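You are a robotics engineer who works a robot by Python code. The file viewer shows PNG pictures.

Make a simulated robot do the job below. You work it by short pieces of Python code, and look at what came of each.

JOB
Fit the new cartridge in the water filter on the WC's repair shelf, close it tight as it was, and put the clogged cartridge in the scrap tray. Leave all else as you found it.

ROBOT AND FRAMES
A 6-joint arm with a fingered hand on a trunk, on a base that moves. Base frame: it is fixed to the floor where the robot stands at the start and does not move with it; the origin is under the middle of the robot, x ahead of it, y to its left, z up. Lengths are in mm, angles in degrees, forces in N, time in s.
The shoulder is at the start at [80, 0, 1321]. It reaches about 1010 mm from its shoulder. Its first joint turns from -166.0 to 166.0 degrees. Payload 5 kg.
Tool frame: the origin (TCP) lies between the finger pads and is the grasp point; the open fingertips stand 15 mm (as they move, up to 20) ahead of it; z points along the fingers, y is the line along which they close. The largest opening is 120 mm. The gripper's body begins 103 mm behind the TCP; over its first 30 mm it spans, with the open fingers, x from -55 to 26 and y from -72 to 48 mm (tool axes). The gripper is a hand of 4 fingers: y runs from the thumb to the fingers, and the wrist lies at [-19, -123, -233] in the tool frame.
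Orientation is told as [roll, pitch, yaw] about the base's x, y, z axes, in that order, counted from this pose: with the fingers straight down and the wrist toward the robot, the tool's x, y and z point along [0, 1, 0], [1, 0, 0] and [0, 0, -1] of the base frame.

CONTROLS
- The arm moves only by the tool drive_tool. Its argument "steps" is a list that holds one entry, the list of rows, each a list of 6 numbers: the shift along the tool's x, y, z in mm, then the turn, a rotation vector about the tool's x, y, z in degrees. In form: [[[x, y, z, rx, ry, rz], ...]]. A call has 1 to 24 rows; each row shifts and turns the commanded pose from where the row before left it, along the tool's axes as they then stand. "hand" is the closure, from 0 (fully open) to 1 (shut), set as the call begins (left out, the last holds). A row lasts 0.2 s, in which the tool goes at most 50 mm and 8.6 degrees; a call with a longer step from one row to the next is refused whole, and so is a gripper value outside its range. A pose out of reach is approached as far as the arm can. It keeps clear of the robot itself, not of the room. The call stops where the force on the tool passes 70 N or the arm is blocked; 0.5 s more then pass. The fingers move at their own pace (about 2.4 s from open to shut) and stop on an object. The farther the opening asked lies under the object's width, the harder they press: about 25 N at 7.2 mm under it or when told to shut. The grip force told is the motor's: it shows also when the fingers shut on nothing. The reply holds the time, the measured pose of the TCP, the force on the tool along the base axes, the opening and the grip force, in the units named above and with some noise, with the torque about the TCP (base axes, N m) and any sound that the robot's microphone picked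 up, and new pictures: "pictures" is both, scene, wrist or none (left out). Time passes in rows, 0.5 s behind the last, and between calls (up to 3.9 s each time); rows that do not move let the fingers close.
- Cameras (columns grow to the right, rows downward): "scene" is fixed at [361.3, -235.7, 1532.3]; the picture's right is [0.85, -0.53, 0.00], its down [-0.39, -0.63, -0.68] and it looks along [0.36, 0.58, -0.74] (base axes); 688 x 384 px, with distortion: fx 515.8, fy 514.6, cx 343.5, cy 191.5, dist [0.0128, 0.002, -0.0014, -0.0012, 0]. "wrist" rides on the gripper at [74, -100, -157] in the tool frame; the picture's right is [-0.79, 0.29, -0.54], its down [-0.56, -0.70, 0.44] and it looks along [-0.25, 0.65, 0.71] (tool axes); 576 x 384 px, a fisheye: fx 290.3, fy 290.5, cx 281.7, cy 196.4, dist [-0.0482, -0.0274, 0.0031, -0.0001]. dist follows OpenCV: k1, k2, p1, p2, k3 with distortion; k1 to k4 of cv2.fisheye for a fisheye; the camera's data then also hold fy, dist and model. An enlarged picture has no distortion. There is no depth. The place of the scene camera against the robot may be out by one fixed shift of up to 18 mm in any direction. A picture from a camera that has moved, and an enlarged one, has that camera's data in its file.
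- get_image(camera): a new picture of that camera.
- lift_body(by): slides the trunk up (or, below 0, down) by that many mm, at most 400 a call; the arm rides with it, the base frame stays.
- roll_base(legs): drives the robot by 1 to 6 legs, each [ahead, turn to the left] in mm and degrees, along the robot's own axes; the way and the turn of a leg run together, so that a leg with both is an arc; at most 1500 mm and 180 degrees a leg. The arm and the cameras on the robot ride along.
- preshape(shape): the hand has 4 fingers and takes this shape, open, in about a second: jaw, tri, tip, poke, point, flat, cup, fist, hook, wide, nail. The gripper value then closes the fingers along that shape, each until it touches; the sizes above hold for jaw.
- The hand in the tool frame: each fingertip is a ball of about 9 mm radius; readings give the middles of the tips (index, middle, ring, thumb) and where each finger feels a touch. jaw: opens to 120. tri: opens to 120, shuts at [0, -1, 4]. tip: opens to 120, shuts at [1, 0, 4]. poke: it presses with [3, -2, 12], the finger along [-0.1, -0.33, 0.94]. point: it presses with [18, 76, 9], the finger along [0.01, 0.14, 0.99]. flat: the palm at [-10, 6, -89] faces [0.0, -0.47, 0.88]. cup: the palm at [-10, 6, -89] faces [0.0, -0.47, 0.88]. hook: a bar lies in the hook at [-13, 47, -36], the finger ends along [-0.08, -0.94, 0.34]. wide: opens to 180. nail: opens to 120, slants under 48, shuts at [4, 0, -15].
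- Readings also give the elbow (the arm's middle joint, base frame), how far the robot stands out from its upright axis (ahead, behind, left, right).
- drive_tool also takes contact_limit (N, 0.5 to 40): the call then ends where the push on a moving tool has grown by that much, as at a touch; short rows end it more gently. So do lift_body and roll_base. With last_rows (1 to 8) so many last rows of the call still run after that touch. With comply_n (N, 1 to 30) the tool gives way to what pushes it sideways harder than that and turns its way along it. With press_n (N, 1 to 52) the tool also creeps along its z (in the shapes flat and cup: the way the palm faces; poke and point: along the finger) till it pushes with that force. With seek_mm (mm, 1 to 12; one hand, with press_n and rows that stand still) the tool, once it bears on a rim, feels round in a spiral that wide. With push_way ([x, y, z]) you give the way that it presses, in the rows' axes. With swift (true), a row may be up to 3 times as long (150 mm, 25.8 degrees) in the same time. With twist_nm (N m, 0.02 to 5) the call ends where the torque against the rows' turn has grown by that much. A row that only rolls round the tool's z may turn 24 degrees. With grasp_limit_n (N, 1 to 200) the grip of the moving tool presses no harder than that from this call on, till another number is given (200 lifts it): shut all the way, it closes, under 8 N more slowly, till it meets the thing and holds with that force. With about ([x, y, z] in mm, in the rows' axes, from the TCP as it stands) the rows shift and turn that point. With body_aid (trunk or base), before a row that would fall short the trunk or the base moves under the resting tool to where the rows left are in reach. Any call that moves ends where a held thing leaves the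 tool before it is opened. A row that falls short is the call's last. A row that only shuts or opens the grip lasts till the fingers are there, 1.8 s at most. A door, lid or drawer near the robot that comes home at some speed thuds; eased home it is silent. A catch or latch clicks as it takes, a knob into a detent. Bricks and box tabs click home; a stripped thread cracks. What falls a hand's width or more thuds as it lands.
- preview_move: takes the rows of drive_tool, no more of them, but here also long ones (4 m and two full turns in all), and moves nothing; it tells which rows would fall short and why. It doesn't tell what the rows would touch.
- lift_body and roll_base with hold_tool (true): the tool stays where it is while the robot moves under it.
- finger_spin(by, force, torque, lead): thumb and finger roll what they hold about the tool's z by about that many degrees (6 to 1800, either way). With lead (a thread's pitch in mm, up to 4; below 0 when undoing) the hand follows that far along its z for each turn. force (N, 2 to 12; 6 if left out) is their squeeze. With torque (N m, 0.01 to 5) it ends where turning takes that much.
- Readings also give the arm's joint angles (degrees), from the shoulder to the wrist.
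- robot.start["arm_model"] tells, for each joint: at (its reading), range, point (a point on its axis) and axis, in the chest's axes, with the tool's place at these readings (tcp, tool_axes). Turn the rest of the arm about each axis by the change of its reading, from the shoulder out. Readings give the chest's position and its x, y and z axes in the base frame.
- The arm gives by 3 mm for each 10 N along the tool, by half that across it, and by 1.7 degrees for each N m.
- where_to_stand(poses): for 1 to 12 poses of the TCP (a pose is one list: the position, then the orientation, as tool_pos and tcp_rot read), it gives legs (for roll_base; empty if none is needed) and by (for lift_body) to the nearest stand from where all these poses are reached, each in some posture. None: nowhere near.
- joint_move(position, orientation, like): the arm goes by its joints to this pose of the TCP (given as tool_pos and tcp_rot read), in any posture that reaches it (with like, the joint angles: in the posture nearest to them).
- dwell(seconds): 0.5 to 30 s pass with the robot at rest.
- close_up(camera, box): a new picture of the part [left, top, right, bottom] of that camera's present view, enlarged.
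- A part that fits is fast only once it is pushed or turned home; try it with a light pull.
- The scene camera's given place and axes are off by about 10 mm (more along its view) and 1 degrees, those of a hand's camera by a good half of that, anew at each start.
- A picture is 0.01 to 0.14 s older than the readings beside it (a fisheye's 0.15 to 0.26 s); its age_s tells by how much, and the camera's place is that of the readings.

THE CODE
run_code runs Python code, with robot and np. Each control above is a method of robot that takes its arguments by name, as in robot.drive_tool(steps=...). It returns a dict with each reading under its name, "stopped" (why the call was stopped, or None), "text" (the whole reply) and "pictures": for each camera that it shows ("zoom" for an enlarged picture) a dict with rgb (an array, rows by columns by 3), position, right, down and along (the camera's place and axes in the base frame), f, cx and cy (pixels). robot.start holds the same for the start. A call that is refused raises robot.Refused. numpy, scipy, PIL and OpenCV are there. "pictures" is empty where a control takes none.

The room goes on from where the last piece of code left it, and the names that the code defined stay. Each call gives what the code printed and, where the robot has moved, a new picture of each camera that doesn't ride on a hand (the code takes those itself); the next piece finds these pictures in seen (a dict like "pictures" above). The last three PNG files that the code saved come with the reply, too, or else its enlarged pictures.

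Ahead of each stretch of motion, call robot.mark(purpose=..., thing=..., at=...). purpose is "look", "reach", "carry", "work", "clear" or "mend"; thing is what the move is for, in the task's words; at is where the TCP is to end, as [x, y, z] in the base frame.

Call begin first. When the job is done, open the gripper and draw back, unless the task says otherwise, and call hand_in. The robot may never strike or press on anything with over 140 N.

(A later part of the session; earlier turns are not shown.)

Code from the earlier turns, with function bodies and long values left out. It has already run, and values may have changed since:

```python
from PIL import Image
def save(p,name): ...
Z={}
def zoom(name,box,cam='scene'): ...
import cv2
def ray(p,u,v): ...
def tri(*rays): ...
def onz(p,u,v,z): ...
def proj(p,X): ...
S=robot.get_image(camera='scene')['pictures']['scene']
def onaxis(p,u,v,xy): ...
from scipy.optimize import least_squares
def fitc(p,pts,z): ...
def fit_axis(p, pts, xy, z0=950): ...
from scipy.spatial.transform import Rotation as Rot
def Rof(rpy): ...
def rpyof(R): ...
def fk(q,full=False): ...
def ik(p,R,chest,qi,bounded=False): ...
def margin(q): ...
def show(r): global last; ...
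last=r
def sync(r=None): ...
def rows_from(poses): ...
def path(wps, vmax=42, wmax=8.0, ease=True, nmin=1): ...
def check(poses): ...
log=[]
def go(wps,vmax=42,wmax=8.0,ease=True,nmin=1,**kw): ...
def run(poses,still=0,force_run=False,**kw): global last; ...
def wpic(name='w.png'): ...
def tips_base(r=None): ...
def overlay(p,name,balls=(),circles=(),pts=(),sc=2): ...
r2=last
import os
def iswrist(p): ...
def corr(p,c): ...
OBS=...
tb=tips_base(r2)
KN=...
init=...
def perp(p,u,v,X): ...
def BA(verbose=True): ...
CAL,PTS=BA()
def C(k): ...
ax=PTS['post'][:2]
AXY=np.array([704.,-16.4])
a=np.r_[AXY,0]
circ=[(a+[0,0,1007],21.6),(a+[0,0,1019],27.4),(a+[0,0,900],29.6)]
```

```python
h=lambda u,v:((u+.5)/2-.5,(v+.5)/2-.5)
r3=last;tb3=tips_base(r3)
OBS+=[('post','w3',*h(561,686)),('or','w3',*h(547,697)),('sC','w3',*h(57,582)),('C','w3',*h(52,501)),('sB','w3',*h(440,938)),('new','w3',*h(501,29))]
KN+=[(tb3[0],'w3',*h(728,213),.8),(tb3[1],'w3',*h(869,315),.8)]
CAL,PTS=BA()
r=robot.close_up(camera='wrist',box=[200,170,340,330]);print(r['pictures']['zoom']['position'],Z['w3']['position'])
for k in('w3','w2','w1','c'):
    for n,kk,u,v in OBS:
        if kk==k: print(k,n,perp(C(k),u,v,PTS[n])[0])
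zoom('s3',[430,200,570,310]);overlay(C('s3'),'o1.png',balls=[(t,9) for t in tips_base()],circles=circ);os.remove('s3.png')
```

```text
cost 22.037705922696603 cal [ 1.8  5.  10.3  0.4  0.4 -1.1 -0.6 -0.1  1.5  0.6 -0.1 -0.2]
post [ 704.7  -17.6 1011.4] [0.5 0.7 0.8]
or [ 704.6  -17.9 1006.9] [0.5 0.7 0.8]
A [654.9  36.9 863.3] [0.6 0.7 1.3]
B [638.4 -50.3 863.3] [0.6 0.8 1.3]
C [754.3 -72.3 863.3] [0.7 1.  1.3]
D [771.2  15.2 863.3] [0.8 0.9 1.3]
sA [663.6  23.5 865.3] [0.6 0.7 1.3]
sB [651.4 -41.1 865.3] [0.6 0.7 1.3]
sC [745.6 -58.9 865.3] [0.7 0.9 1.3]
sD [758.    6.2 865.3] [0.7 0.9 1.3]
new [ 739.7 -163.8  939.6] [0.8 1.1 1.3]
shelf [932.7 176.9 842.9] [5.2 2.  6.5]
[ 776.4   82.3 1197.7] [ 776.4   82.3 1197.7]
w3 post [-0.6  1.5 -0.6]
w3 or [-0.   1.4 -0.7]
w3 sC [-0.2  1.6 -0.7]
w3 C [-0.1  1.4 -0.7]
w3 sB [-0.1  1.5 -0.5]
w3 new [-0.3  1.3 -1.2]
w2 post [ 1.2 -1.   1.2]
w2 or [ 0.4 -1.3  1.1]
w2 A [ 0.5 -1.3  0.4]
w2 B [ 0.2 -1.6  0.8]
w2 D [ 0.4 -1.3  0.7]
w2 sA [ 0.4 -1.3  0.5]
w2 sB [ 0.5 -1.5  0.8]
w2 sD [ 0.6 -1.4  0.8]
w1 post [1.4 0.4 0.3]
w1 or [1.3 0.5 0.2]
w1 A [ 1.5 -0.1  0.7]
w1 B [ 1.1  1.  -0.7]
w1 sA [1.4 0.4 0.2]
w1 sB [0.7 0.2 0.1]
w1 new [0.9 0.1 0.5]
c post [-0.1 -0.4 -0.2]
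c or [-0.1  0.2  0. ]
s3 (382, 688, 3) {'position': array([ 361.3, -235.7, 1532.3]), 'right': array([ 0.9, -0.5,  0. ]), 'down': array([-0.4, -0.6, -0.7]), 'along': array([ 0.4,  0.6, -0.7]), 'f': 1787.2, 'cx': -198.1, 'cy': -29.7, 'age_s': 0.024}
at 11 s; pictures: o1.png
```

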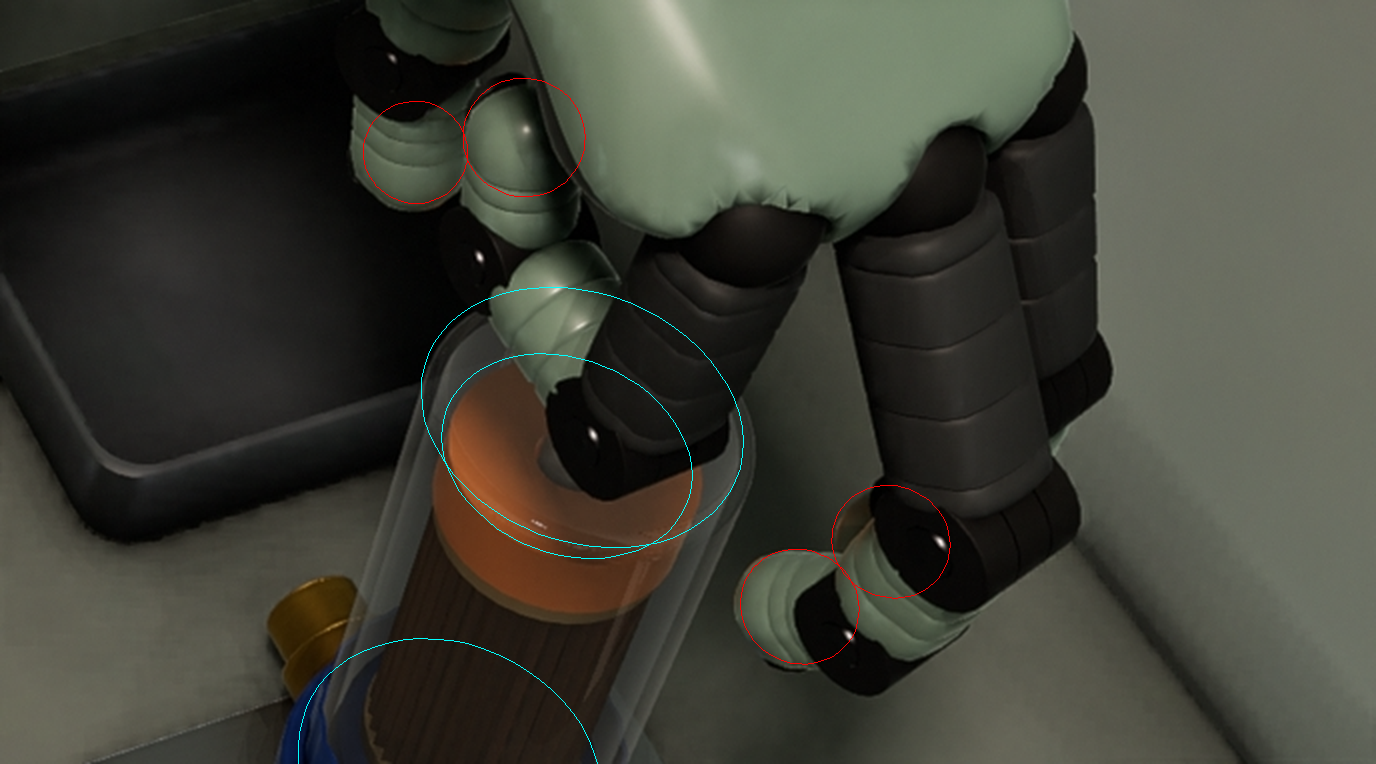

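```python
def ontoolx(p,u,v,r,x):
    o,d=ray(p,u,v);R=Rof(r['tcp_rot']);o=R.T@(o-np.array(r['tool_pos']));d=R.T@d;return o+d*(x-o[0])/d[0]
for q in [(540/2,410/2),(757/2,513/2),(650/2,420/2)]: print(ontoolx(C('s2'),*q,r2,-42))
for q in [(478/2,262/2),(595/2,440/2)]: print(ontoolx(C('s3'),*q,r3,-42))
print('middle',[ontoolx(C('s2'),q[0]/2,q[1]/2,r2,-20) for q in [(1097,412),(1008,550)]],'thumb',ontoolx(C('s2'),222/2,292/2,r2,-9))
```

```text
[-42.   -3.8 -46.4]
[-42.   28.5 -33.9]
[-42.   11.3 -48.8]
[-42.   -3.2 -46.3]
[-42.   26.2 -34.1]
middle [array([-20. ,  72.3, -44.3]), array([-20. ,  66.6, -11.4])] thumb [ -9.  -55.6 -21.7]
at 11 s; pictures: none, as the robot has not moved
```

```python
AXY=np.array([704.8,-18.2])
sync()
r=go([((*AXY,999),(0,0,-88))],vmax=18)
r=run([],still=6,hand=1.0)
```

```text
clock: 12.8 | tool_pos: [704.1, -18.1, 999.3] | tcp_rot: [-0.3, 0.1, -87.9] | force: [0.5, -0.2, 0.4] | wrist_torque: [-0.01, -0.03, 0.05] | finger_gap: 82.9 | gripper_force: 0.1 | fingertips: [[10.8, 51.0, 4.7], [-10.2, 51.5, 5.5], [-33.3, -8.0, -65.8], [0.2, -51.5, 3.5]] | joint angles: [-9.8, 35.6, 0.0, 62.7, -37.3, -101.4, 91.1] | joints allow a turn about the tool's z of: [30.0, -190.0] | chest position: [1.5, 0.0, 1530.3]
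clock: 15.6 | tool_pos: [704.1, -18.4, 999.3] | tcp_rot: [-0.3, 0.2, -88.0] | force: [-0.7, -0.4, -0.1] | mean force: [-0.24, -0.21, -0.1] | wrist_torque: [0.04, 0.0, -0.03] | finger_gap: 47.2 | gripper_force: 24.5 | fingertips: [[12.3, 34.3, 4.9], [-10.9, 32.6, 3.4], [-32.5, -6.1, -78.7], [-0.6, -34.2, 2.7]] | touch: [[8.5, 28.7, 5.2], [-9.2, 27.9, 3.9], -, [-0.1, -27.1, 3.4]] | joint angles: [-9.8, 35.5, 0.0, 62.8, -37.2, -101.4, 91.1] | joints allow a turn about the tool's z of: [30.0, -190.0] | chest position: [1.6, -0.1, 1530.3]
at 16 s; pictures: scene
```

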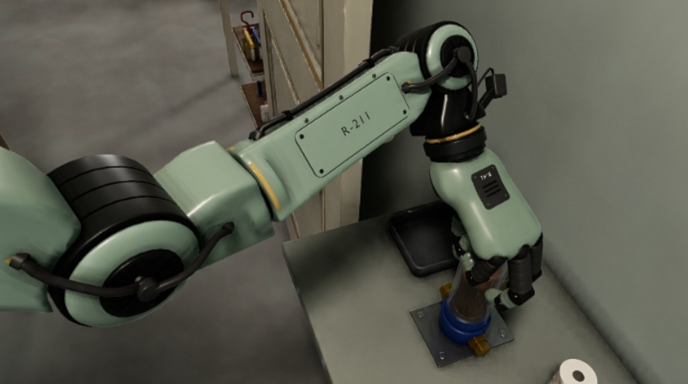

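```python
zoom('collar0',[432,295,500,350]); zoom('wcol0',[200,200,330,330],'wrist')
robot.mark(purpose='work',thing='filter bowl (unscrew)',at=[704,-18,1001])
def roll(deg,n,dz=0,**kw):
    # turn about the tool's z (deg>0: anticlockwise seen from above), dz up
    global last
    still=kw.pop('still',0)
    rows=[[0,0,-dz/n,0,0,-deg/n]]*n+[[0]*6]*still
    r=robot.drive_tool(steps=[rows],**kw);last=r;log.append(r);sync(r)
    print(' | '.join(l for l in r['text'].split('\n') if not l.startswith(('elbow','trunk','robot x','stands','chest','shape','joint'))))
    return r
for i in range(3):
    r=roll(3,2,twist_nm=1.5)
```

```text
collar0 (382, 688, 3) {'position': array([ 361.3, -235.7, 1532.3]), 'right': array([ 0.9, -0.5,  0. ]), 'down': array([-0.4, -0.6, -0.7]), 'along': array([ 0.4,  0.6, -0.7]), 'f': 3579.7, 'cx': -506.4, 'cy': -720.5, 'age_s': 0.043}
wcol0 (576, 576, 3) {'position': array([ 775.3,   83.7, 1155.4]), 'right': array([-0.8, -0.3,  0.5]), 'down': array([-0.6,  0.7, -0.4]), 'along': array([-0.2, -0.7, -0.7]), 'f': 1132.6, 'cx': 364.1, 'cy': -14.1, 'age_s': 0.195}
clock: 16.3 | tool_pos: [704.0, -18.8, 999.1] | tcp_rot: [-0.2, 0.5, -85.4] | force: [-2.5, -0.5, -0.2] | wrist_torque: [0.02, 0.0, -0.15] | finger_gap: 47.5 | gripper_force: 24.8 | fingertips: [[11.6, 34.4, 5.1], [-10.9, 32.6, 3.4], [-32.7, -5.1, -77.6], [1.5, -34.0, 3.5]] | touch: [[9.1, 28.0, 5.5], [-9.1, 26.9, 4.0], -, [1.9, -27.8, 2.9]]
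clock: 16.9 | tool_pos: [703.8, -17.9, 999.4] | tcp_rot: [-0.1, 0.3, -82.4] | force: [-2.6, 0.1, 0.5] | wrist_torque: [0.03, 0.03, -0.39] | finger_gap: 47.2 | gripper_force: 25.4 | fingertips: [[11.6, 34.4, 5.1], [-11.4, 31.4, 4.3], [-32.7, -5.1, -77.6], [4.6, -33.6, 3.1]] | touch: [[7.9, 29.0, 4.5], [-8.7, 26.7, 5.4], -, [3.0, -27.5, 2.9]]
clock: 17.5 | tool_pos: [704.2, -18.0, 999.5] | tcp_rot: [-0.2, 0.4, -79.7] | force: [-3.6, -0.3, 0.3] | wrist_torque: [0.0, 0.03, -0.44] | finger_gap: 46.7 | gripper_force: 24.8 | fingertips: [[11.6, 34.4, 5.1], [-11.4, 31.4, 4.3], [-32.7, -5.1, -77.6], [3.0, -34.1, 3.2]] | touch: [[8.8, 28.3, 4.5], [-9.2, 26.9, 4.5], -, [2.4, -27.8, 3.4]]
at 17 s; pictures: scene, collar0.png, wcol0.png
```

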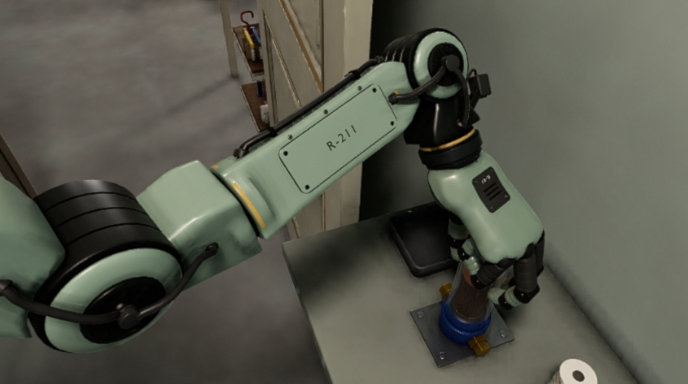

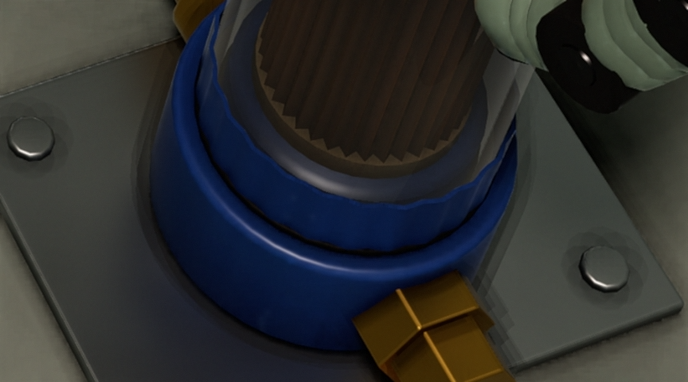

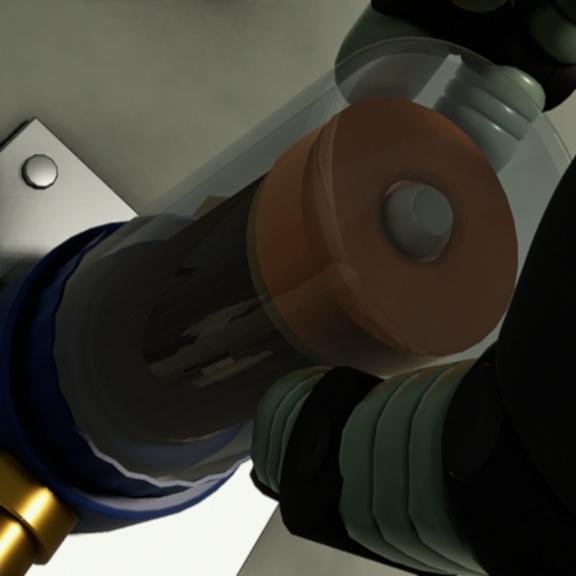

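```python
def unwrap(p,rad=29.6,z0=896,z1=920,a0=150,a1=290,xy=None,res=8):
    xy=PTS['post'][:2] if xy is None else xy
    A=np.radians(np.linspace(a0,a1,int((a1-a0)*6)));Zs=np.linspace(z1,z0,int((z1-z0)*res))
    AA,ZZ=np.meshgrid(A,Zs);X=np.stack([xy[0]+rad*np.cos(AA),xy[1]+rad*np.sin(AA),ZZ],-1).reshape(-1,3)
    uv=proj(C(p),X).reshape(*AA.shape,2).astype(np.float32)
    im=cv2.remap(p['rgb'],uv[...,0],uv[...,1],cv2.INTER_CUBIC).astype(float)
    return np.clip(im*2.2,0,255).astype(np.uint8)
def collar():
    return robot.close_up(camera='scene',box=[432,295,500,350])['pictures']['zoom']
c1=collar()
Image.fromarray(np.vstack([unwrap(Z['collar0']),unwrap(c1)])).save('u.png')
```

```text
at 17 s; pictures: u.png
```

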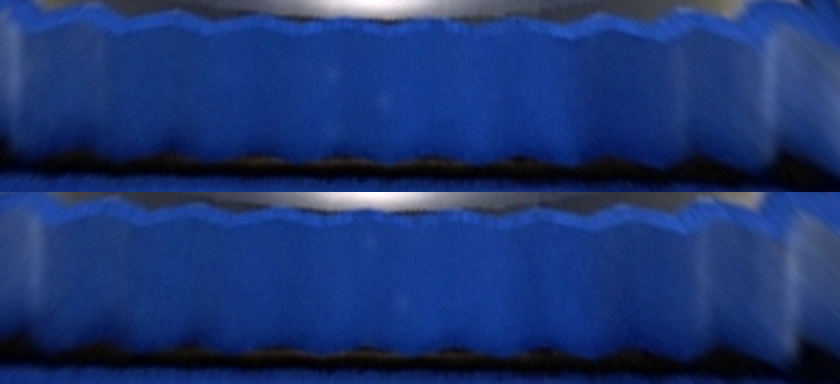

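```python
r=roll(20,2,dz=0.1,twist_nm=1.0)
c2=collar()
r=roll(146,10,dz=1.2,twist_nm=1.0)
c3=collar()
Image.fromarray(np.vstack([unwrap(Z['collar0']),unwrap(c1),unwrap(c2),unwrap(c3)])).save('u.png')
W4=wpic()
```

```text
clock: 18.7 | tool_pos: [706.5, -18.0, 1001.1] | tcp_rot: [-0.2, 0.2, -59.0] | force: [0.6, 0.3, -0.3] | wrist_torque: [-0.04, -0.04, 0.06] | finger_gap: 46.0 | gripper_force: 25.1 | fingertips: [[12.7, 32.1, 5.3], [-10.6, 33.1, 5.3], [-32.7, -5.1, -77.6], [-3.2, -34.5, 3.4]] | touch: [[9.0, 28.3, 5.5], [-8.6, 28.5, 5.2], -, [-3.1, -28.4, 2.7]]
clock: 21.4 | tool_pos: [707.2, -19.1, 1002.6] | tcp_rot: [0.1, -0.2, 87.3] | force: [4.5, -3.4, -2.6] | wrist_torque: [-0.09, -0.01, 0.01] | finger_gap: 45.9 | gripper_force: 24.9 | fingertips: [[12.7, 32.1, 5.3], [-10.6, 33.1, 5.3], [-32.7, -5.1, -77.6], [0.5, -35.3, 2.8]] | touch: [[9.1, 27.6, 5.5], [-9.4, 26.2, 4.9], -, [0.3, -27.7, 2.9]]
at 21 s; pictures: scene, u.png, w.png
```

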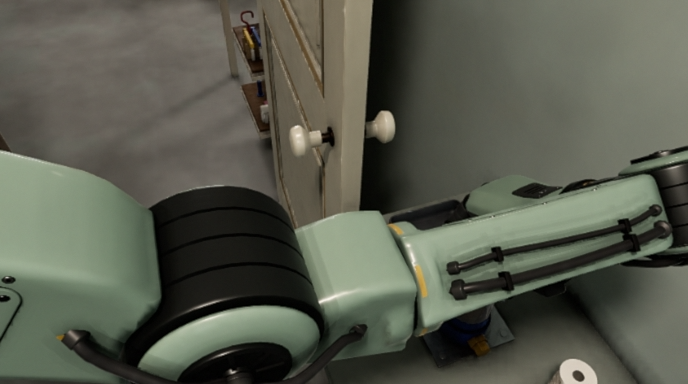

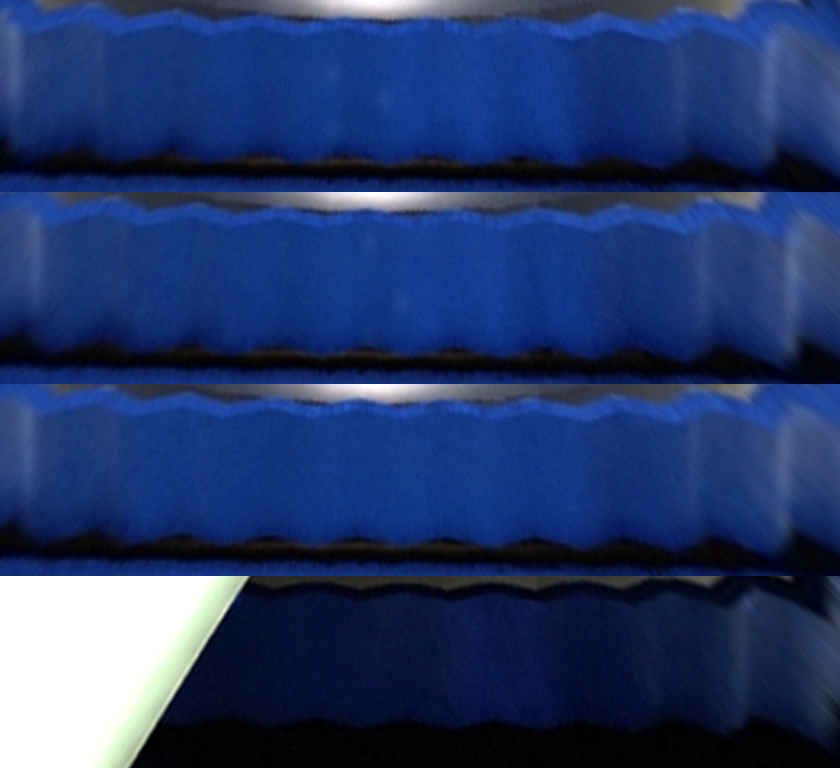

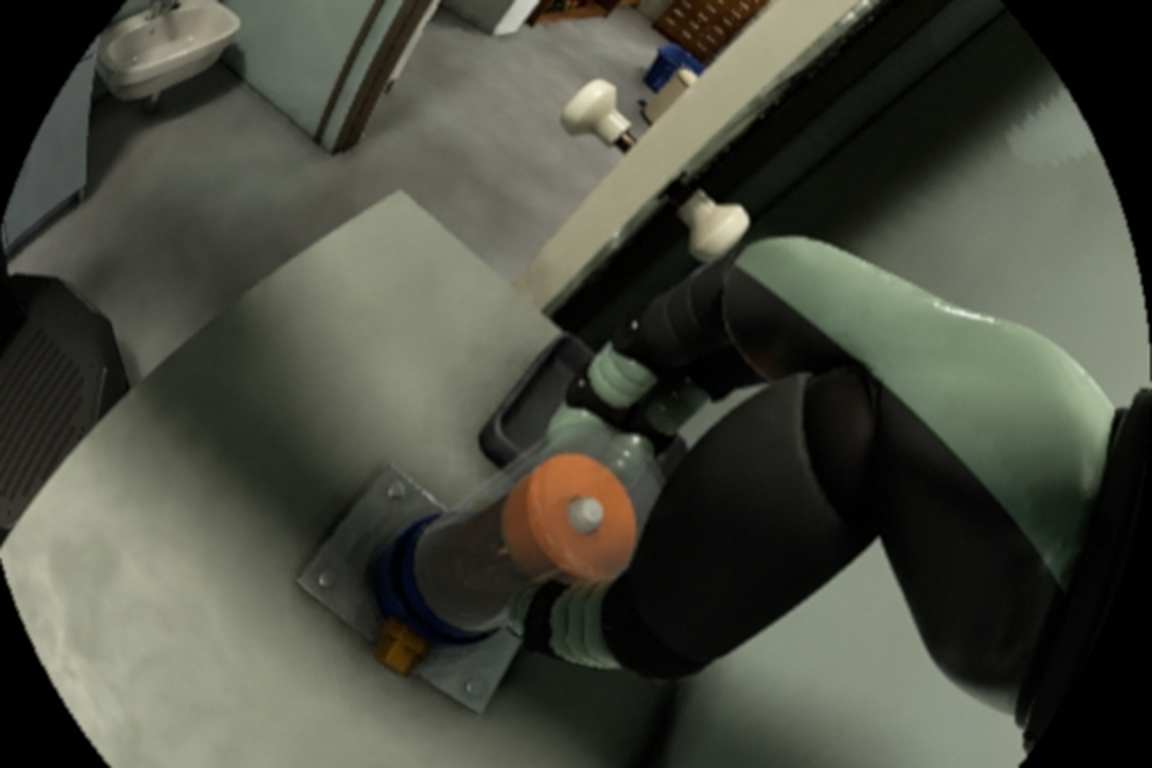

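```python
r=roll(0,2,dz=3,contact_limit=6)
c4=collar()
Image.fromarray(np.vstack([unwrap(Z['collar0']),unwrap(c3),unwrap(c4)])).save('u.png')
zoom('w4',[140,200,340,370],'wrist')
```

```text
clock: 22.0 | tool_pos: [707.1, -19.1, 1002.9] | tcp_rot: [0.1, -0.2, 87.3] | force: [5.5, -3.4, -7.9] | wrist_torque: [-0.07, -0.02, 0.03] | finger_gap: 45.6 | gripper_force: 24.8 | fingertips: [[12.7, 32.1, 5.3], [-10.6, 33.1, 5.3], [-32.7, -5.1, -77.6], [0.5, -35.3, 2.8]] | touch: [[9.2, 27.9, 4.6], [-8.9, 26.8, 5.5], -, [-0.1, -27.5, 2.7]]
w4 (576, 576, 3) {'position': array([ 627.7, -116. , 1158.7]), 'right': array([0.8, 0.2, 0.5]), 'down': array([ 0.5, -0.7, -0.4]), 'along': array([ 0.3,  0.6, -0.7]), 'f': 640.6, 'cx': 421.7, 'cy': 25.7, 'age_s': 0.174}
at 22 s; pictures: scene, u.png, w4.png
```

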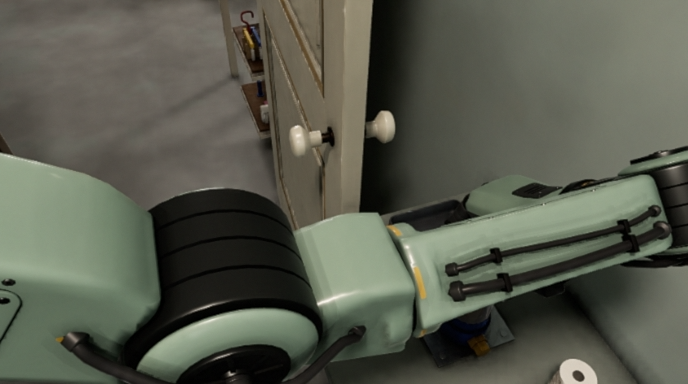

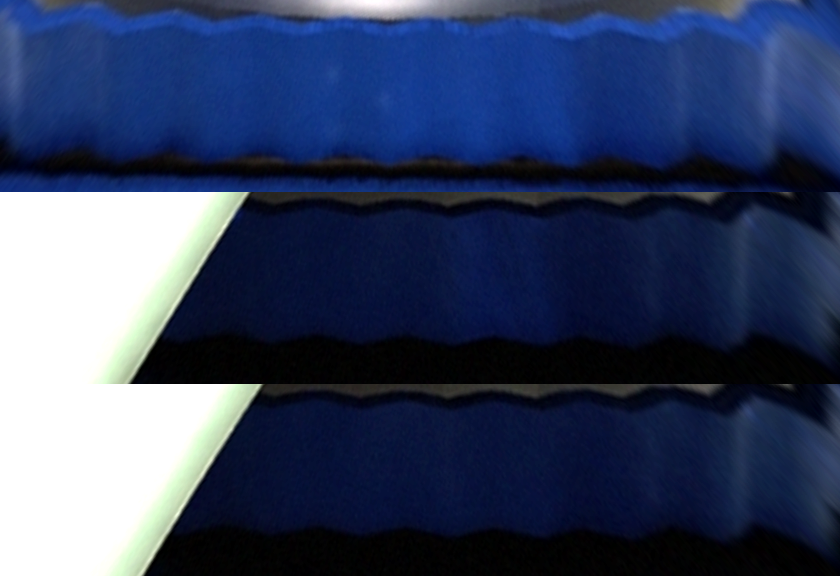

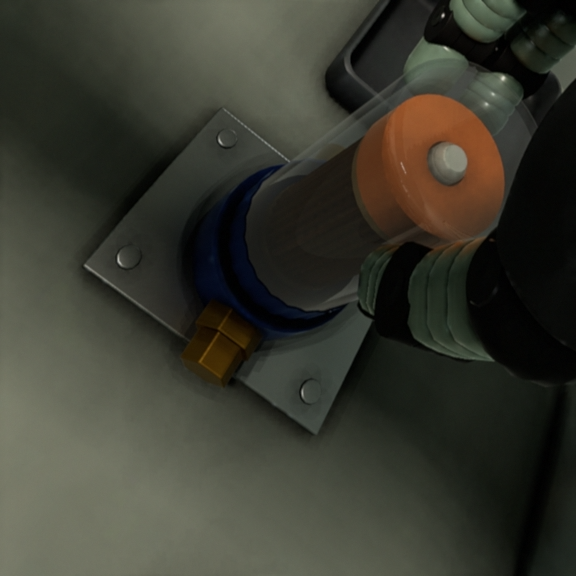

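```python
def rows_call(rows,**kw):
    global last
    r=robot.drive_tool(steps=[[[float(x) for x in w] for w in rows]],**kw);last=r;log.append(r);sync(r)
    print(' | '.join(l for l in r['text'].split('\n') if not l.startswith(('elbow','trunk','robot x','stands','chest','shape','joint'))))
    return r
def rollrows(deg,dz=0,step=20):
    n=int(np.ceil(abs(deg)/step))+1;w=np.ones(n);w[0]=w[-1]=.5;w/=w.sum()
    return [[0,0,-dz*k,0,0,-deg*k] for k in w]
Z0=[[0]*6]
r=rows_call(Z0+rollrows(-175,dz=-3),hand=0.37)
```

```text
clock: 26.9 | tool_pos: [705.1, -18.6, 1001.9] | tcp_rot: [0.2, 0.1, -87.8] | force: [0.2, 0.4, -0.8] | wrist_torque: [-0.01, -0.01, 0.0] | finger_gap: 76.3 | gripper_force: 0.2 | fingertips: [[11.0, 47.3, 5.0], [-13.0, 48.0, 4.7], [-32.9, -8.2, -65.2], [-0.1, -47.9, 3.7]]
at 27 s; pictures: scene
```

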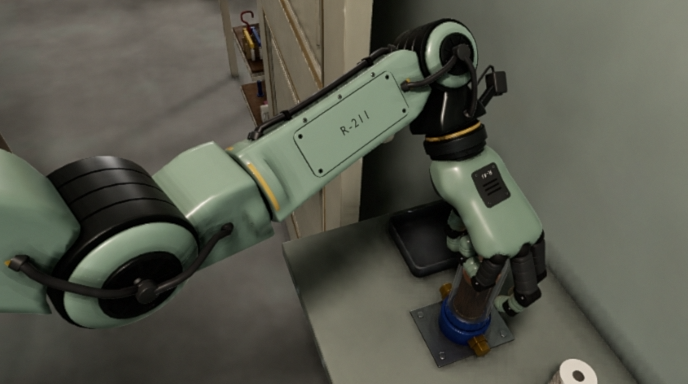

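```python
r=rows_call(Z0*2,hand=1.0)
c5=collar()
r=rows_call(rollrows(175,dz=3.5,step=18),twist_nm=0.8)
c6=collar()
Image.fromarray(np.vstack([unwrap(c,z1=926) for c in (Z['collar0'],c5,c6)])).save('u.png')
```

```text
clock: 29.1 | tool_pos: [704.8, -19.1, 1002.1] | tcp_rot: [-0.2, 0.2, -87.6] | force: [-0.6, -1.8, 0.6] | mean force: [-0.15, -0.67, 0.16] | wrist_torque: [0.01, 0.0, -0.06] | finger_gap: 46.3 | gripper_force: 25.3 | fingertips: [[11.1, 32.9, 4.9], [-11.8, 32.6, 5.2], [-32.9, -7.1, -74.9], [1.3, -35.0, 3.0]] | touch: [[9.0, 27.0, 4.7], [-9.7, 26.9, 4.6], -, [-0.7, -28.0, 2.9]]
clock: 32.2 | tool_pos: [705.7, -17.3, 1003.6] | tcp_rot: [0.2, 0.0, 87.5] | force: [5.9, -0.9, -3.3] | wrist_torque: [-0.04, -0.08, -0.07] | finger_gap: 45.7 | gripper_force: 25.6 | fingertips: [[10.6, 32.1, 4.2], [-11.8, 32.6, 5.2], [-33.0, -5.2, -77.5], [-0.2, -34.5, 3.2]] | touch: [[9.0, 27.7, 3.8], [-9.5, 26.6, 4.9], -, [-1.1, -29.5, 3.4]]
at 32 s; pictures: scene, u.png
```

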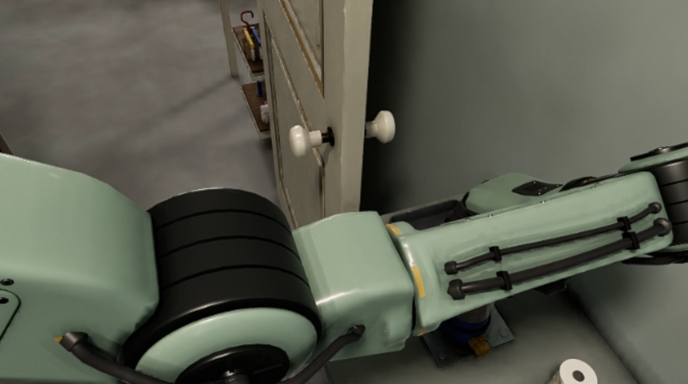

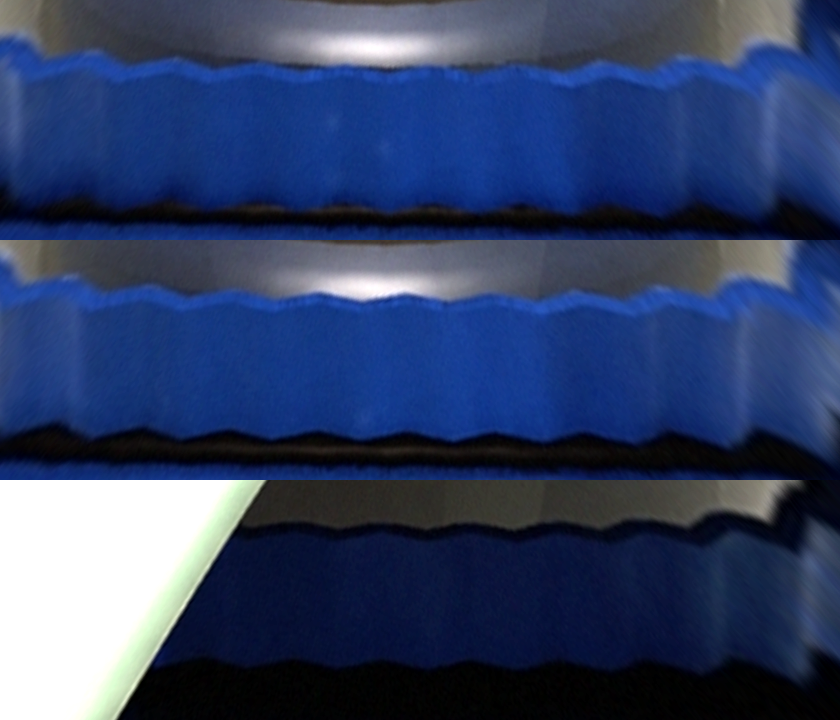

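```python
r=rows_call([[-0.4,0,-1.25,0,0,0]]*2,contact_limit=6)
c7=collar()
Image.fromarray(np.vstack([unwrap(c,z1=926) for c in (c6,c7)])).save('u.png')
```

```text
clock: 33.4 | tool_pos: [706.2, -17.2, 1003.6] | tcp_rot: [0.2, -0.1, 87.7] | force: [2.9, -2.8, -3.9] | wrist_torque: [-0.06, -0.02, 0.0] | finger_gap: 45.3 | gripper_force: 24.7 | fingertips: [[10.6, 32.1, 4.2], [-11.8, 32.6, 5.2], [-33.0, -5.2, -77.5], [0.3, -35.9, 2.9]] | touch: [[9.5, 26.9, 4.9], [-8.8, 27.4, 5.0], -, [0.4, -29.8, 2.9]] | stopped in row 2: the force on the tool changed by as much as was asked; the commanded pose now lies on the row's line, as far along as the tool got
at 33 s; pictures: scene, u.png
```

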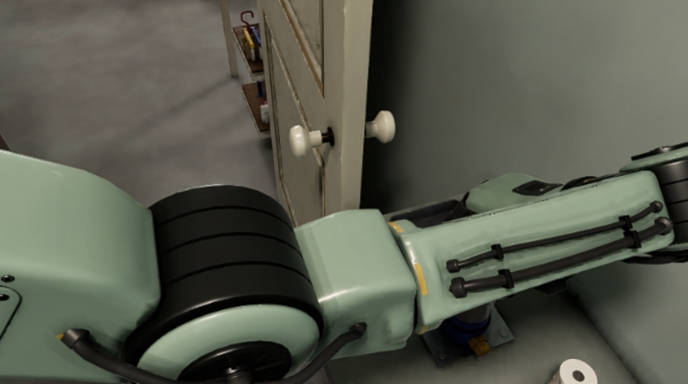

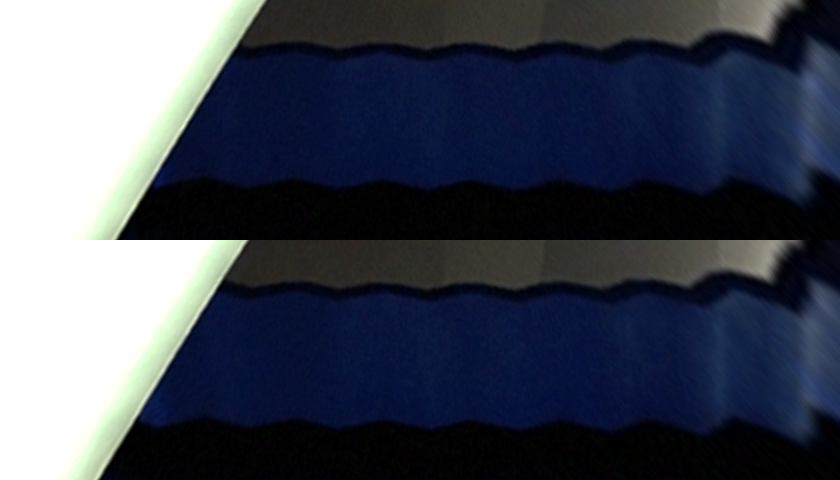

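```python
r=rows_call(Z0+rollrows(-175,dz=-1.5),hand=0.37)
r=rows_call(Z0*2,hand=1.0)
c8=collar()
r=rows_call(rollrows(175,dz=5,step=18),twist_nm=0.8)
c9=collar()
Image.fromarray(np.vstack([unwrap(c,z1=926) for c in (Z['collar0'],c8,c9)])).save('u.png')
```

```text
clock: 38.5 | tool_pos: [704.7, -17.2, 1004.0] | tcp_rot: [0.0, -0.3, -87.7] | force: [0.4, 0.6, -0.1] | wrist_torque: [0.02, 0.01, 0.01] | finger_gap: 74.5 | gripper_force: 0.1 | fingertips: [[10.7, 46.6, 4.7], [-10.8, 47.3, 4.6], [-33.0, -8.7, -66.7], [0.4, -48.3, 2.1]]
clock: 40.4 | tool_pos: [706.7, -17.4, 1003.5] | tcp_rot: [0.1, -0.3, -87.6] | force: [0.1, -0.5, 1.0] | mean force: [0.43, -0.37, 0.25] | wrist_torque: [0.02, -0.03, -0.01] | finger_gap: 46.5 | gripper_force: 24.8 | fingertips: [[11.2, 33.4, 4.9], [-11.0, 34.2, 5.2], [-33.2, -7.7, -73.1], [0.7, -35.4, 4.1]] | touch: [[8.8, 27.9, 4.5], [-10.2, 28.6, 5.5], -, [-0.9, -27.4, 4.2]]
clock: 43.3 | tool_pos: [705.2, -18.7, 1006.5] | tcp_rot: [-0.2, -0.4, 87.3] | force: [1.2, -1.2, -8.2] | wrist_torque: [0.05, -0.03, -0.01] | finger_gap: 44.8 | gripper_force: 25.5 | fingertips: [[10.6, 32.5, 4.7], [-10.0, 32.7, 4.8], [-32.7, -4.6, -78.4], [0.2, -35.6, 3.5]] | touch: [[8.9, 26.7, 5.0], [-11.3, 26.6, 5.7], -, [-0.8, -29.0, 3.0]]
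at 43 s; pictures: scene, u.png
```

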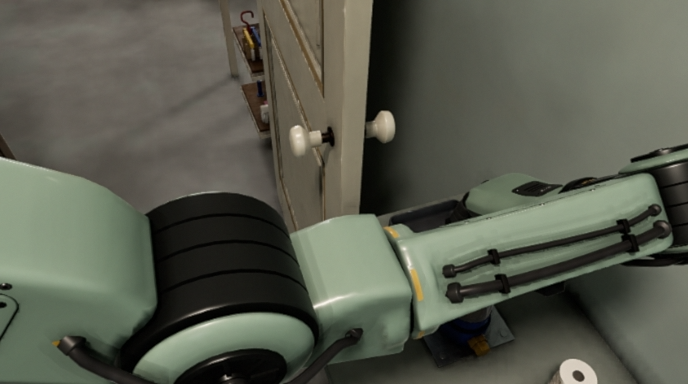

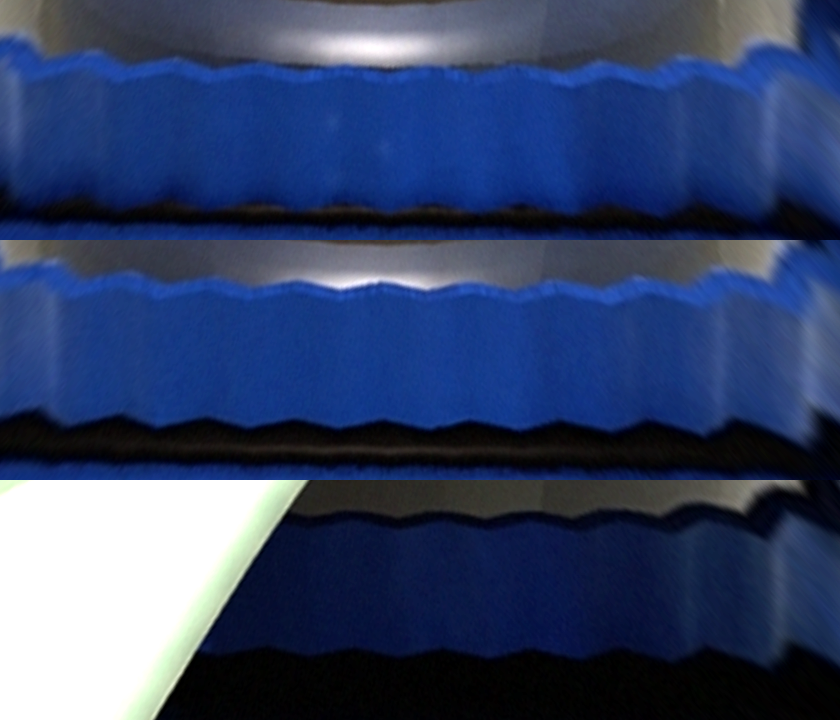

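```python
r=rows_call(Z0+rollrows(-175,dz=-3.5),hand=0.37)
r=rows_call(Z0*2,hand=1.0)
c10=collar()
r=rows_call(rollrows(90,dz=4.2,step=18),twist_nm=0.8)
c11=collar()
Image.fromarray(np.vstack([unwrap(c,z1=926) for c in (Z['collar0'],c10,c11)])).save('u.png')
```

```text
clock: 48.7 | tool_pos: [705.1, -19.1, 1004.4] | tcp_rot: [0.3, 0.0, -87.8] | force: [-0.5, 0.2, 0.5] | wrist_torque: [0.02, 0.0, -0.02] | finger_gap: 75.9 | gripper_force: 0.1 | fingertips: [[11.2, 46.6, 5.1], [-11.0, 46.7, 5.5], [-33.3, -7.6, -64.8], [-0.4, -47.7, 3.3]]
clock: 50.4 | tool_pos: [705.4, -19.4, 1004.1] | tcp_rot: [0.1, 0.0, -87.6] | force: [0.2, -1.0, 0.9] | mean force: [0.0, -0.67, -0.02] | wrist_torque: [-0.01, 0.0, 0.02] | finger_gap: 48.4 | gripper_force: 25.0 | fingertips: [[11.1, 32.4, 5.4], [-11.7, 33.3, 4.8], [-32.8, -7.2, -69.7], [-0.4, -36.4, 2.6]] | touch: [[9.9, 26.6, 5.1], [-10.3, 26.4, 4.5], -, [-1.9, -28.8, 3.5]]
clock: 52.2 | tool_pos: [705.5, -19.2, 1005.3] | tcp_rot: [-0.2, 0.2, 2.7] | force: [-0.7, -0.4, -6.5] | wrist_torque: [0.04, 0.03, -0.02] | finger_gap: 46.8 | gripper_force: 24.7 | fingertips: [[11.1, 32.4, 5.4], [-11.7, 33.3, 4.8], [-33.1, -5.1, -78.4], [-0.4, -36.4, 2.6]] | touch: [[9.9, 27.8, 5.1], [-10.8, 25.9, 3.9], -, [-0.1, -28.7, 2.0]]
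at 52 s; pictures: scene, u.png
```

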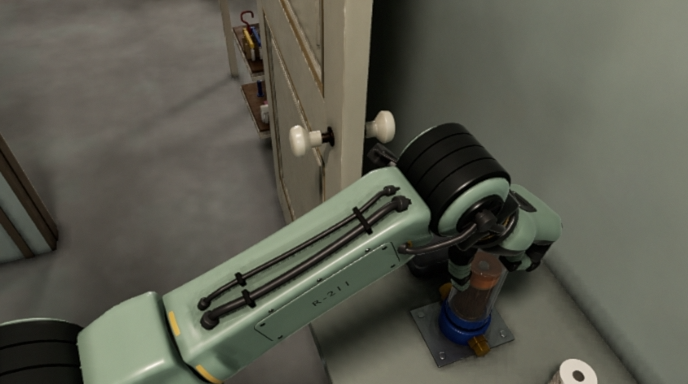

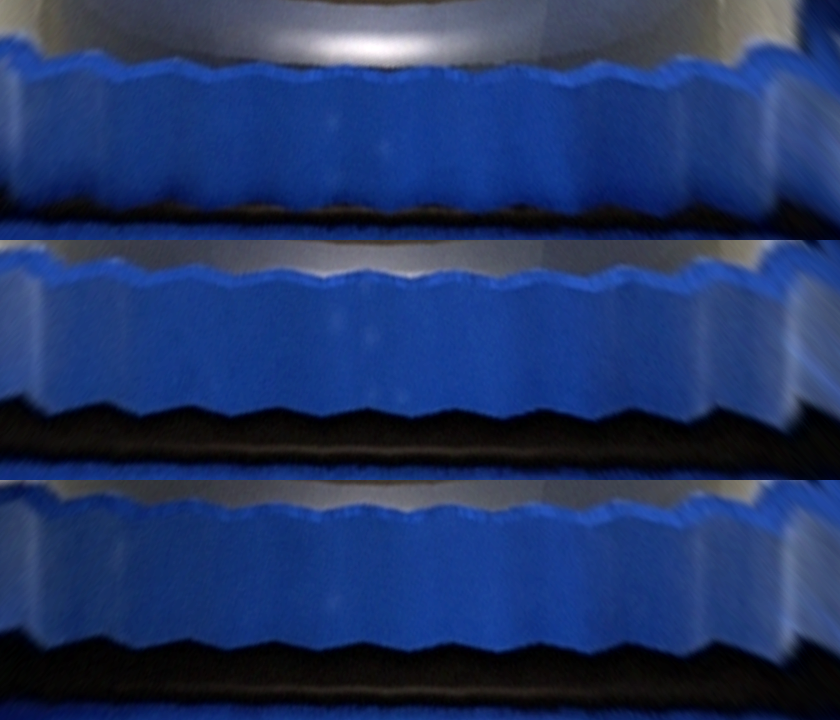

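```python
r=rows_call(rollrows(85,dz=1.2,step=18),twist_nm=0.8)
c12=collar()
Image.fromarray(np.vstack([unwrap(c,z1=930) for c in (Z['collar0'],c11,c12)])).save('u.png')
```

```text
clock: 53.8 | tool_pos: [705.9, -18.1, 1005.9] | tcp_rot: [0.2, -0.4, 87.5] | force: [1.9, -2.8, -8.0] | wrist_torque: [-0.07, 0.02, -0.02] | finger_gap: 46.6 | gripper_force: 24.9 | fingertips: [[10.5, 32.4, 5.1], [-11.7, 33.3, 4.8], [-33.1, -5.1, -78.4], [-1.2, -35.8, 2.5]] | touch: [[9.0, 26.9, 5.0], [-10.6, 26.9, 3.7], -, [-0.8, -28.8, 2.8]]
at 54 s; pictures: scene, u.png
```

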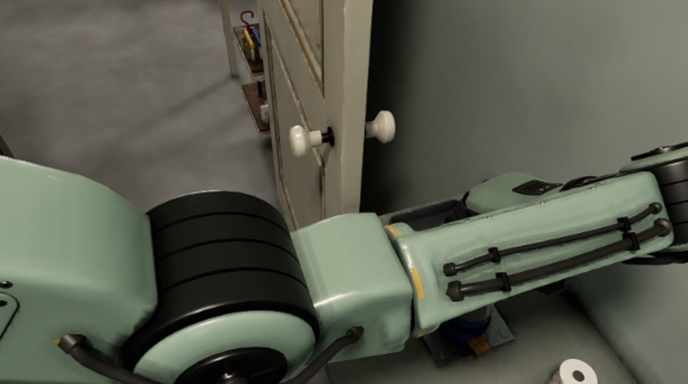

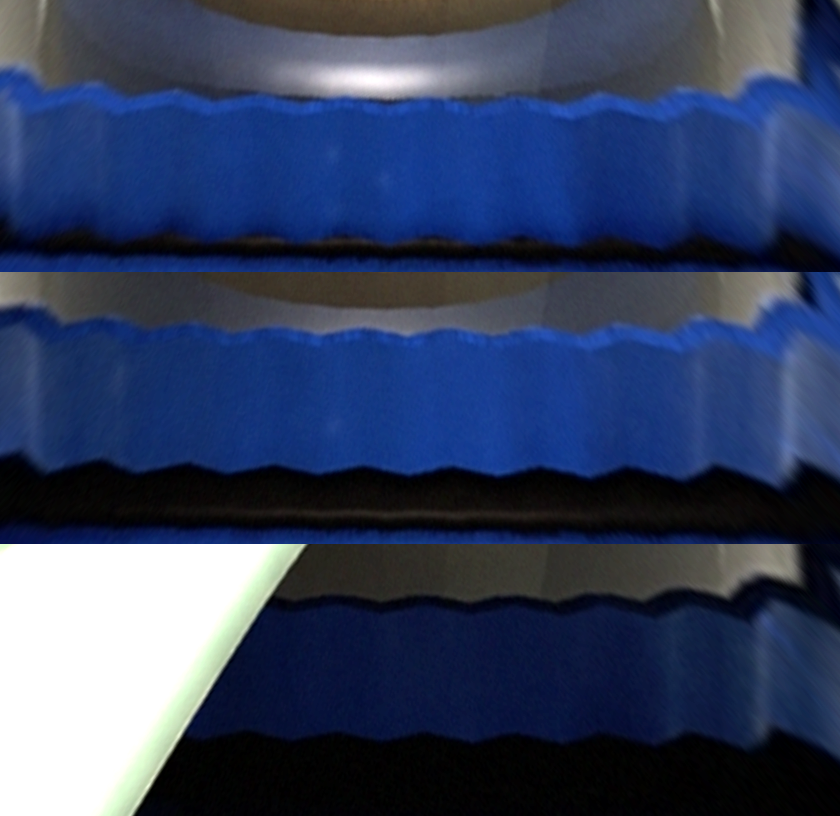

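```python
r=rows_call(Z0+rollrows(-175,dz=-3.2),hand=0.37)
r=rows_call(Z0*2,hand=1.0);rg=r
c13=collar()
r=rows_call(rollrows(88,dz=4.2,step=18),twist_nm=0.8)
c14=collar()
Image.fromarray(np.vstack([unwrap(c,z1=930) for c in (Z['collar0'],c13,c14)])).save('u.png')
```

```text
clock: 58.8 | tool_pos: [705.8, -17.6, 1005.3] | tcp_rot: [0.3, 0.0, -87.8] | force: [-0.5, -0.4, 0.2] | wrist_torque: [-0.03, 0.01, 0.03] | finger_gap: 74.6 | gripper_force: 0.1 | fingertips: [[11.1, 46.9, 4.8], [-10.9, 46.5, 5.2], [-32.7, -8.0, -65.7], [0.1, -47.9, 2.1]]
clock: 61.4 | tool_pos: [705.5, -17.6, 1005.3] | tcp_rot: [0.0, 0.1, -87.6] | force: [-0.9, -0.5, 0.1] | mean force: [-0.01, -0.23, 0.09] | wrist_torque: [0.02, -0.02, 0.01] | finger_gap: 47.3 | gripper_force: 24.7 | fingertips: [[12.8, 33.8, 5.0], [-10.8, 35.0, 5.2], [-32.9, -5.1, -77.3], [0.2, -35.4, 3.0]] | touch: [[10.8, 27.8, 5.0], [-9.7, 28.0, 4.0], -, [0.7, -27.8, 2.9]]
clock: 63.0 | tool_pos: [705.5, -19.4, 1006.5] | tcp_rot: [0.2, 0.1, 0.6] | force: [-1.7, -3.5, -6.3] | wrist_torque: [-0.03, 0.03, -0.05] | finger_gap: 46.2 | gripper_force: 25.1 | fingertips: [[10.7, 33.5, 5.6], [-11.4, 33.1, 5.0], [-32.9, -5.1, -77.3], [0.2, -35.4, 3.0]] | touch: [[9.9, 26.7, 5.0], [-10.3, 27.2, 4.6], -, [1.2, -28.7, 3.3]]
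at 63 s; pictures: scene, u.png
```

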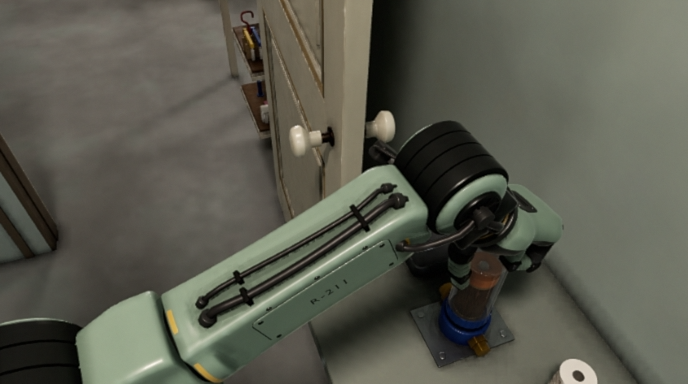

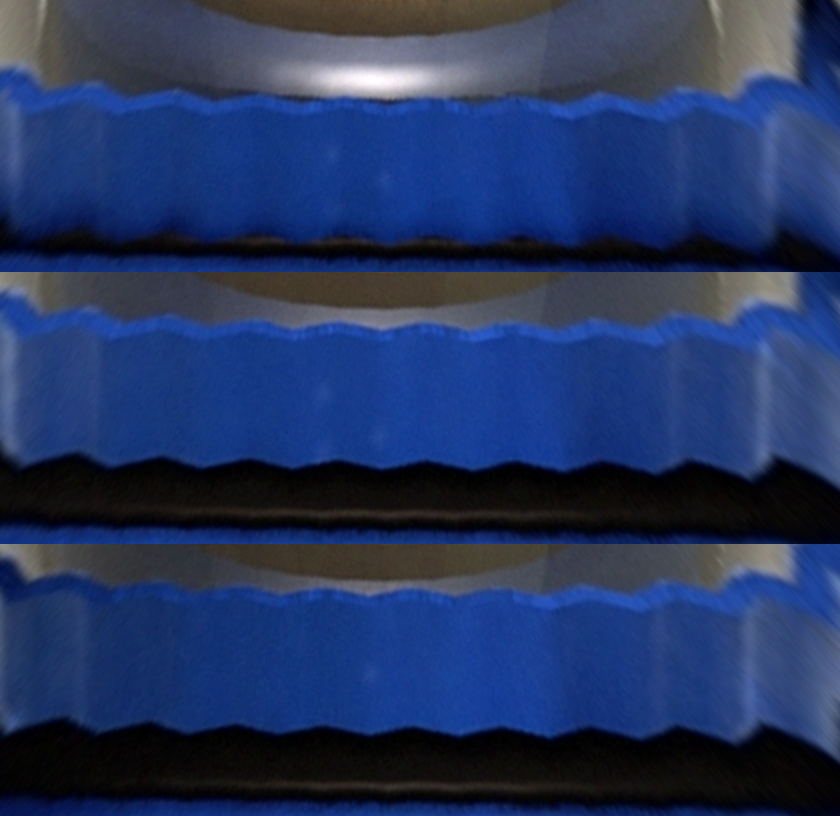

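```python
r=rows_call(rollrows(87,dz=1.2,step=18),twist_nm=0.8)
c15=collar()
Image.fromarray(np.vstack([unwrap(c,z1=930) for c in (Z['collar0'],c14,c15)])).save('u.png')
```

```text
clock: 64.8 | tool_pos: [705.4, -18.5, 1008.5] | tcp_rot: [-0.1, -0.3, 87.4] | force: [2.2, -4.0, -10.9] | wrist_torque: [-0.04, -0.07, -0.01] | finger_gap: 45.7 | gripper_force: 24.7 | fingertips: [[10.7, 33.5, 5.6], [-10.5, 32.4, 5.3], [-32.9, -5.1, -77.3], [0.0, -36.5, 3.3]] | touch: [[10.1, 27.1, 4.9], [-9.8, 25.8, 4.8], -, [0.9, -29.5, 2.8]]
at 65 s; pictures: scene, u.png
```

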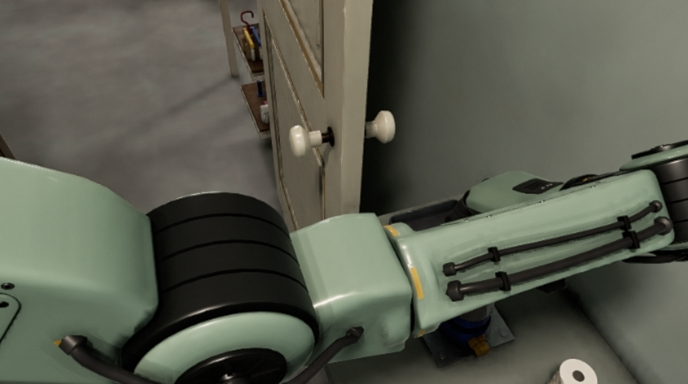

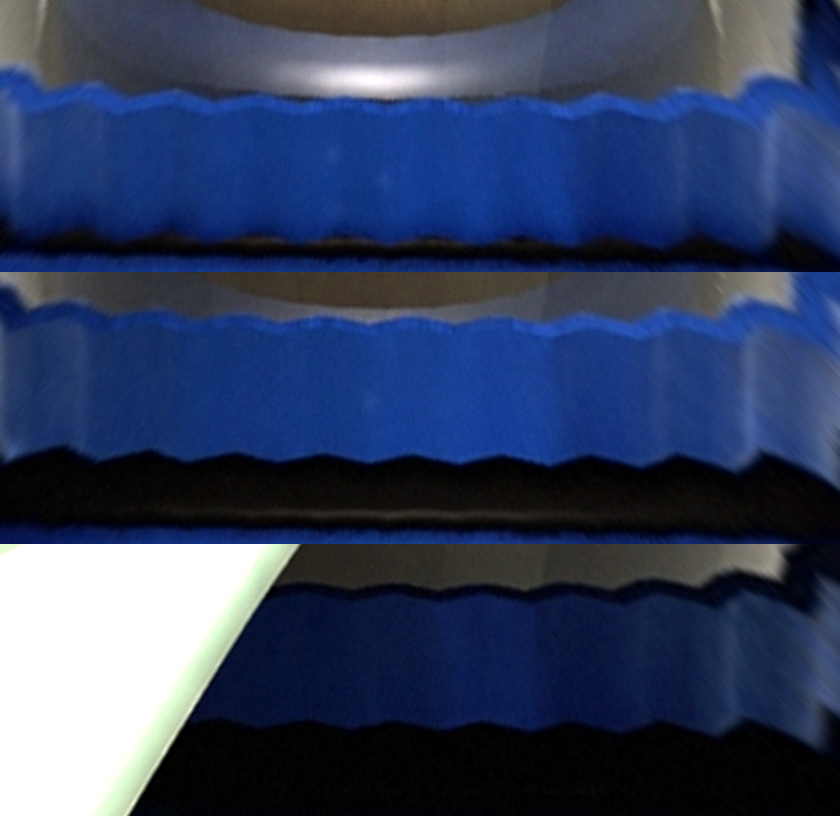

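```python
r=rows_call(Z0+rollrows(-175,dz=-4),hand=0.37)
r=rows_call(Z0*2,hand=1.0);rg=r
c16=collar()
r=rows_call(rollrows(88,dz=4.2,step=18),twist_nm=0.8)
c17=collar()
Image.fromarray(np.vstack([unwrap(c,z1=930) for c in (Z['collar0'],c16,c17)])).save('u.png')
```

```text
clock: 70.9 | tool_pos: [705.6, -16.4, 1006.4] | tcp_rot: [-0.2, 0.2, -87.7] | force: [0.1, -0.6, -0.5] | wrist_torque: [0.02, 0.01, 0.02] | finger_gap: 75.2 | gripper_force: 0.0 | fingertips: [[10.9, 47.0, 5.4], [-10.8, 46.9, 4.9], [-33.2, -7.7, -65.8], [-1.0, -47.1, 4.0]]
clock: 73.6 | tool_pos: [704.4, -17.6, 1006.3] | tcp_rot: [-0.2, 0.2, -87.6] | force: [1.8, -2.7, -1.8] | mean force: [-0.06, -0.91, 0.02] | wrist_torque: [0.0, -0.02, 0.04] | finger_gap: 47.8 | gripper_force: 25.3 | fingertips: [[11.4, 34.0, 4.4], [-12.0, 33.5, 3.6], [-33.8, -5.8, -76.8], [-0.3, -33.8, 3.2]] | touch: [[8.7, 28.4, 4.9], [-10.9, 26.6, 3.4], -, [0.8, -28.0, 3.4]]
clock: 75.3 | tool_pos: [705.8, -19.3, 1007.3] | tcp_rot: [-0.3, 0.0, 0.3] | force: [1.0, -1.7, -9.2] | wrist_torque: [-0.02, 0.04, -0.06] | finger_gap: 46.2 | gripper_force: 25.4 | fingertips: [[11.4, 34.0, 4.4], [-11.9, 33.0, 4.2], [-33.1, -5.2, -76.2], [-0.9, -35.2, 3.6]] | touch: [[8.6, 27.5, 4.7], [-9.3, 27.3, 4.7], -, [0.1, -27.7, 2.6]]
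at 75 s; pictures: scene, u.png
```

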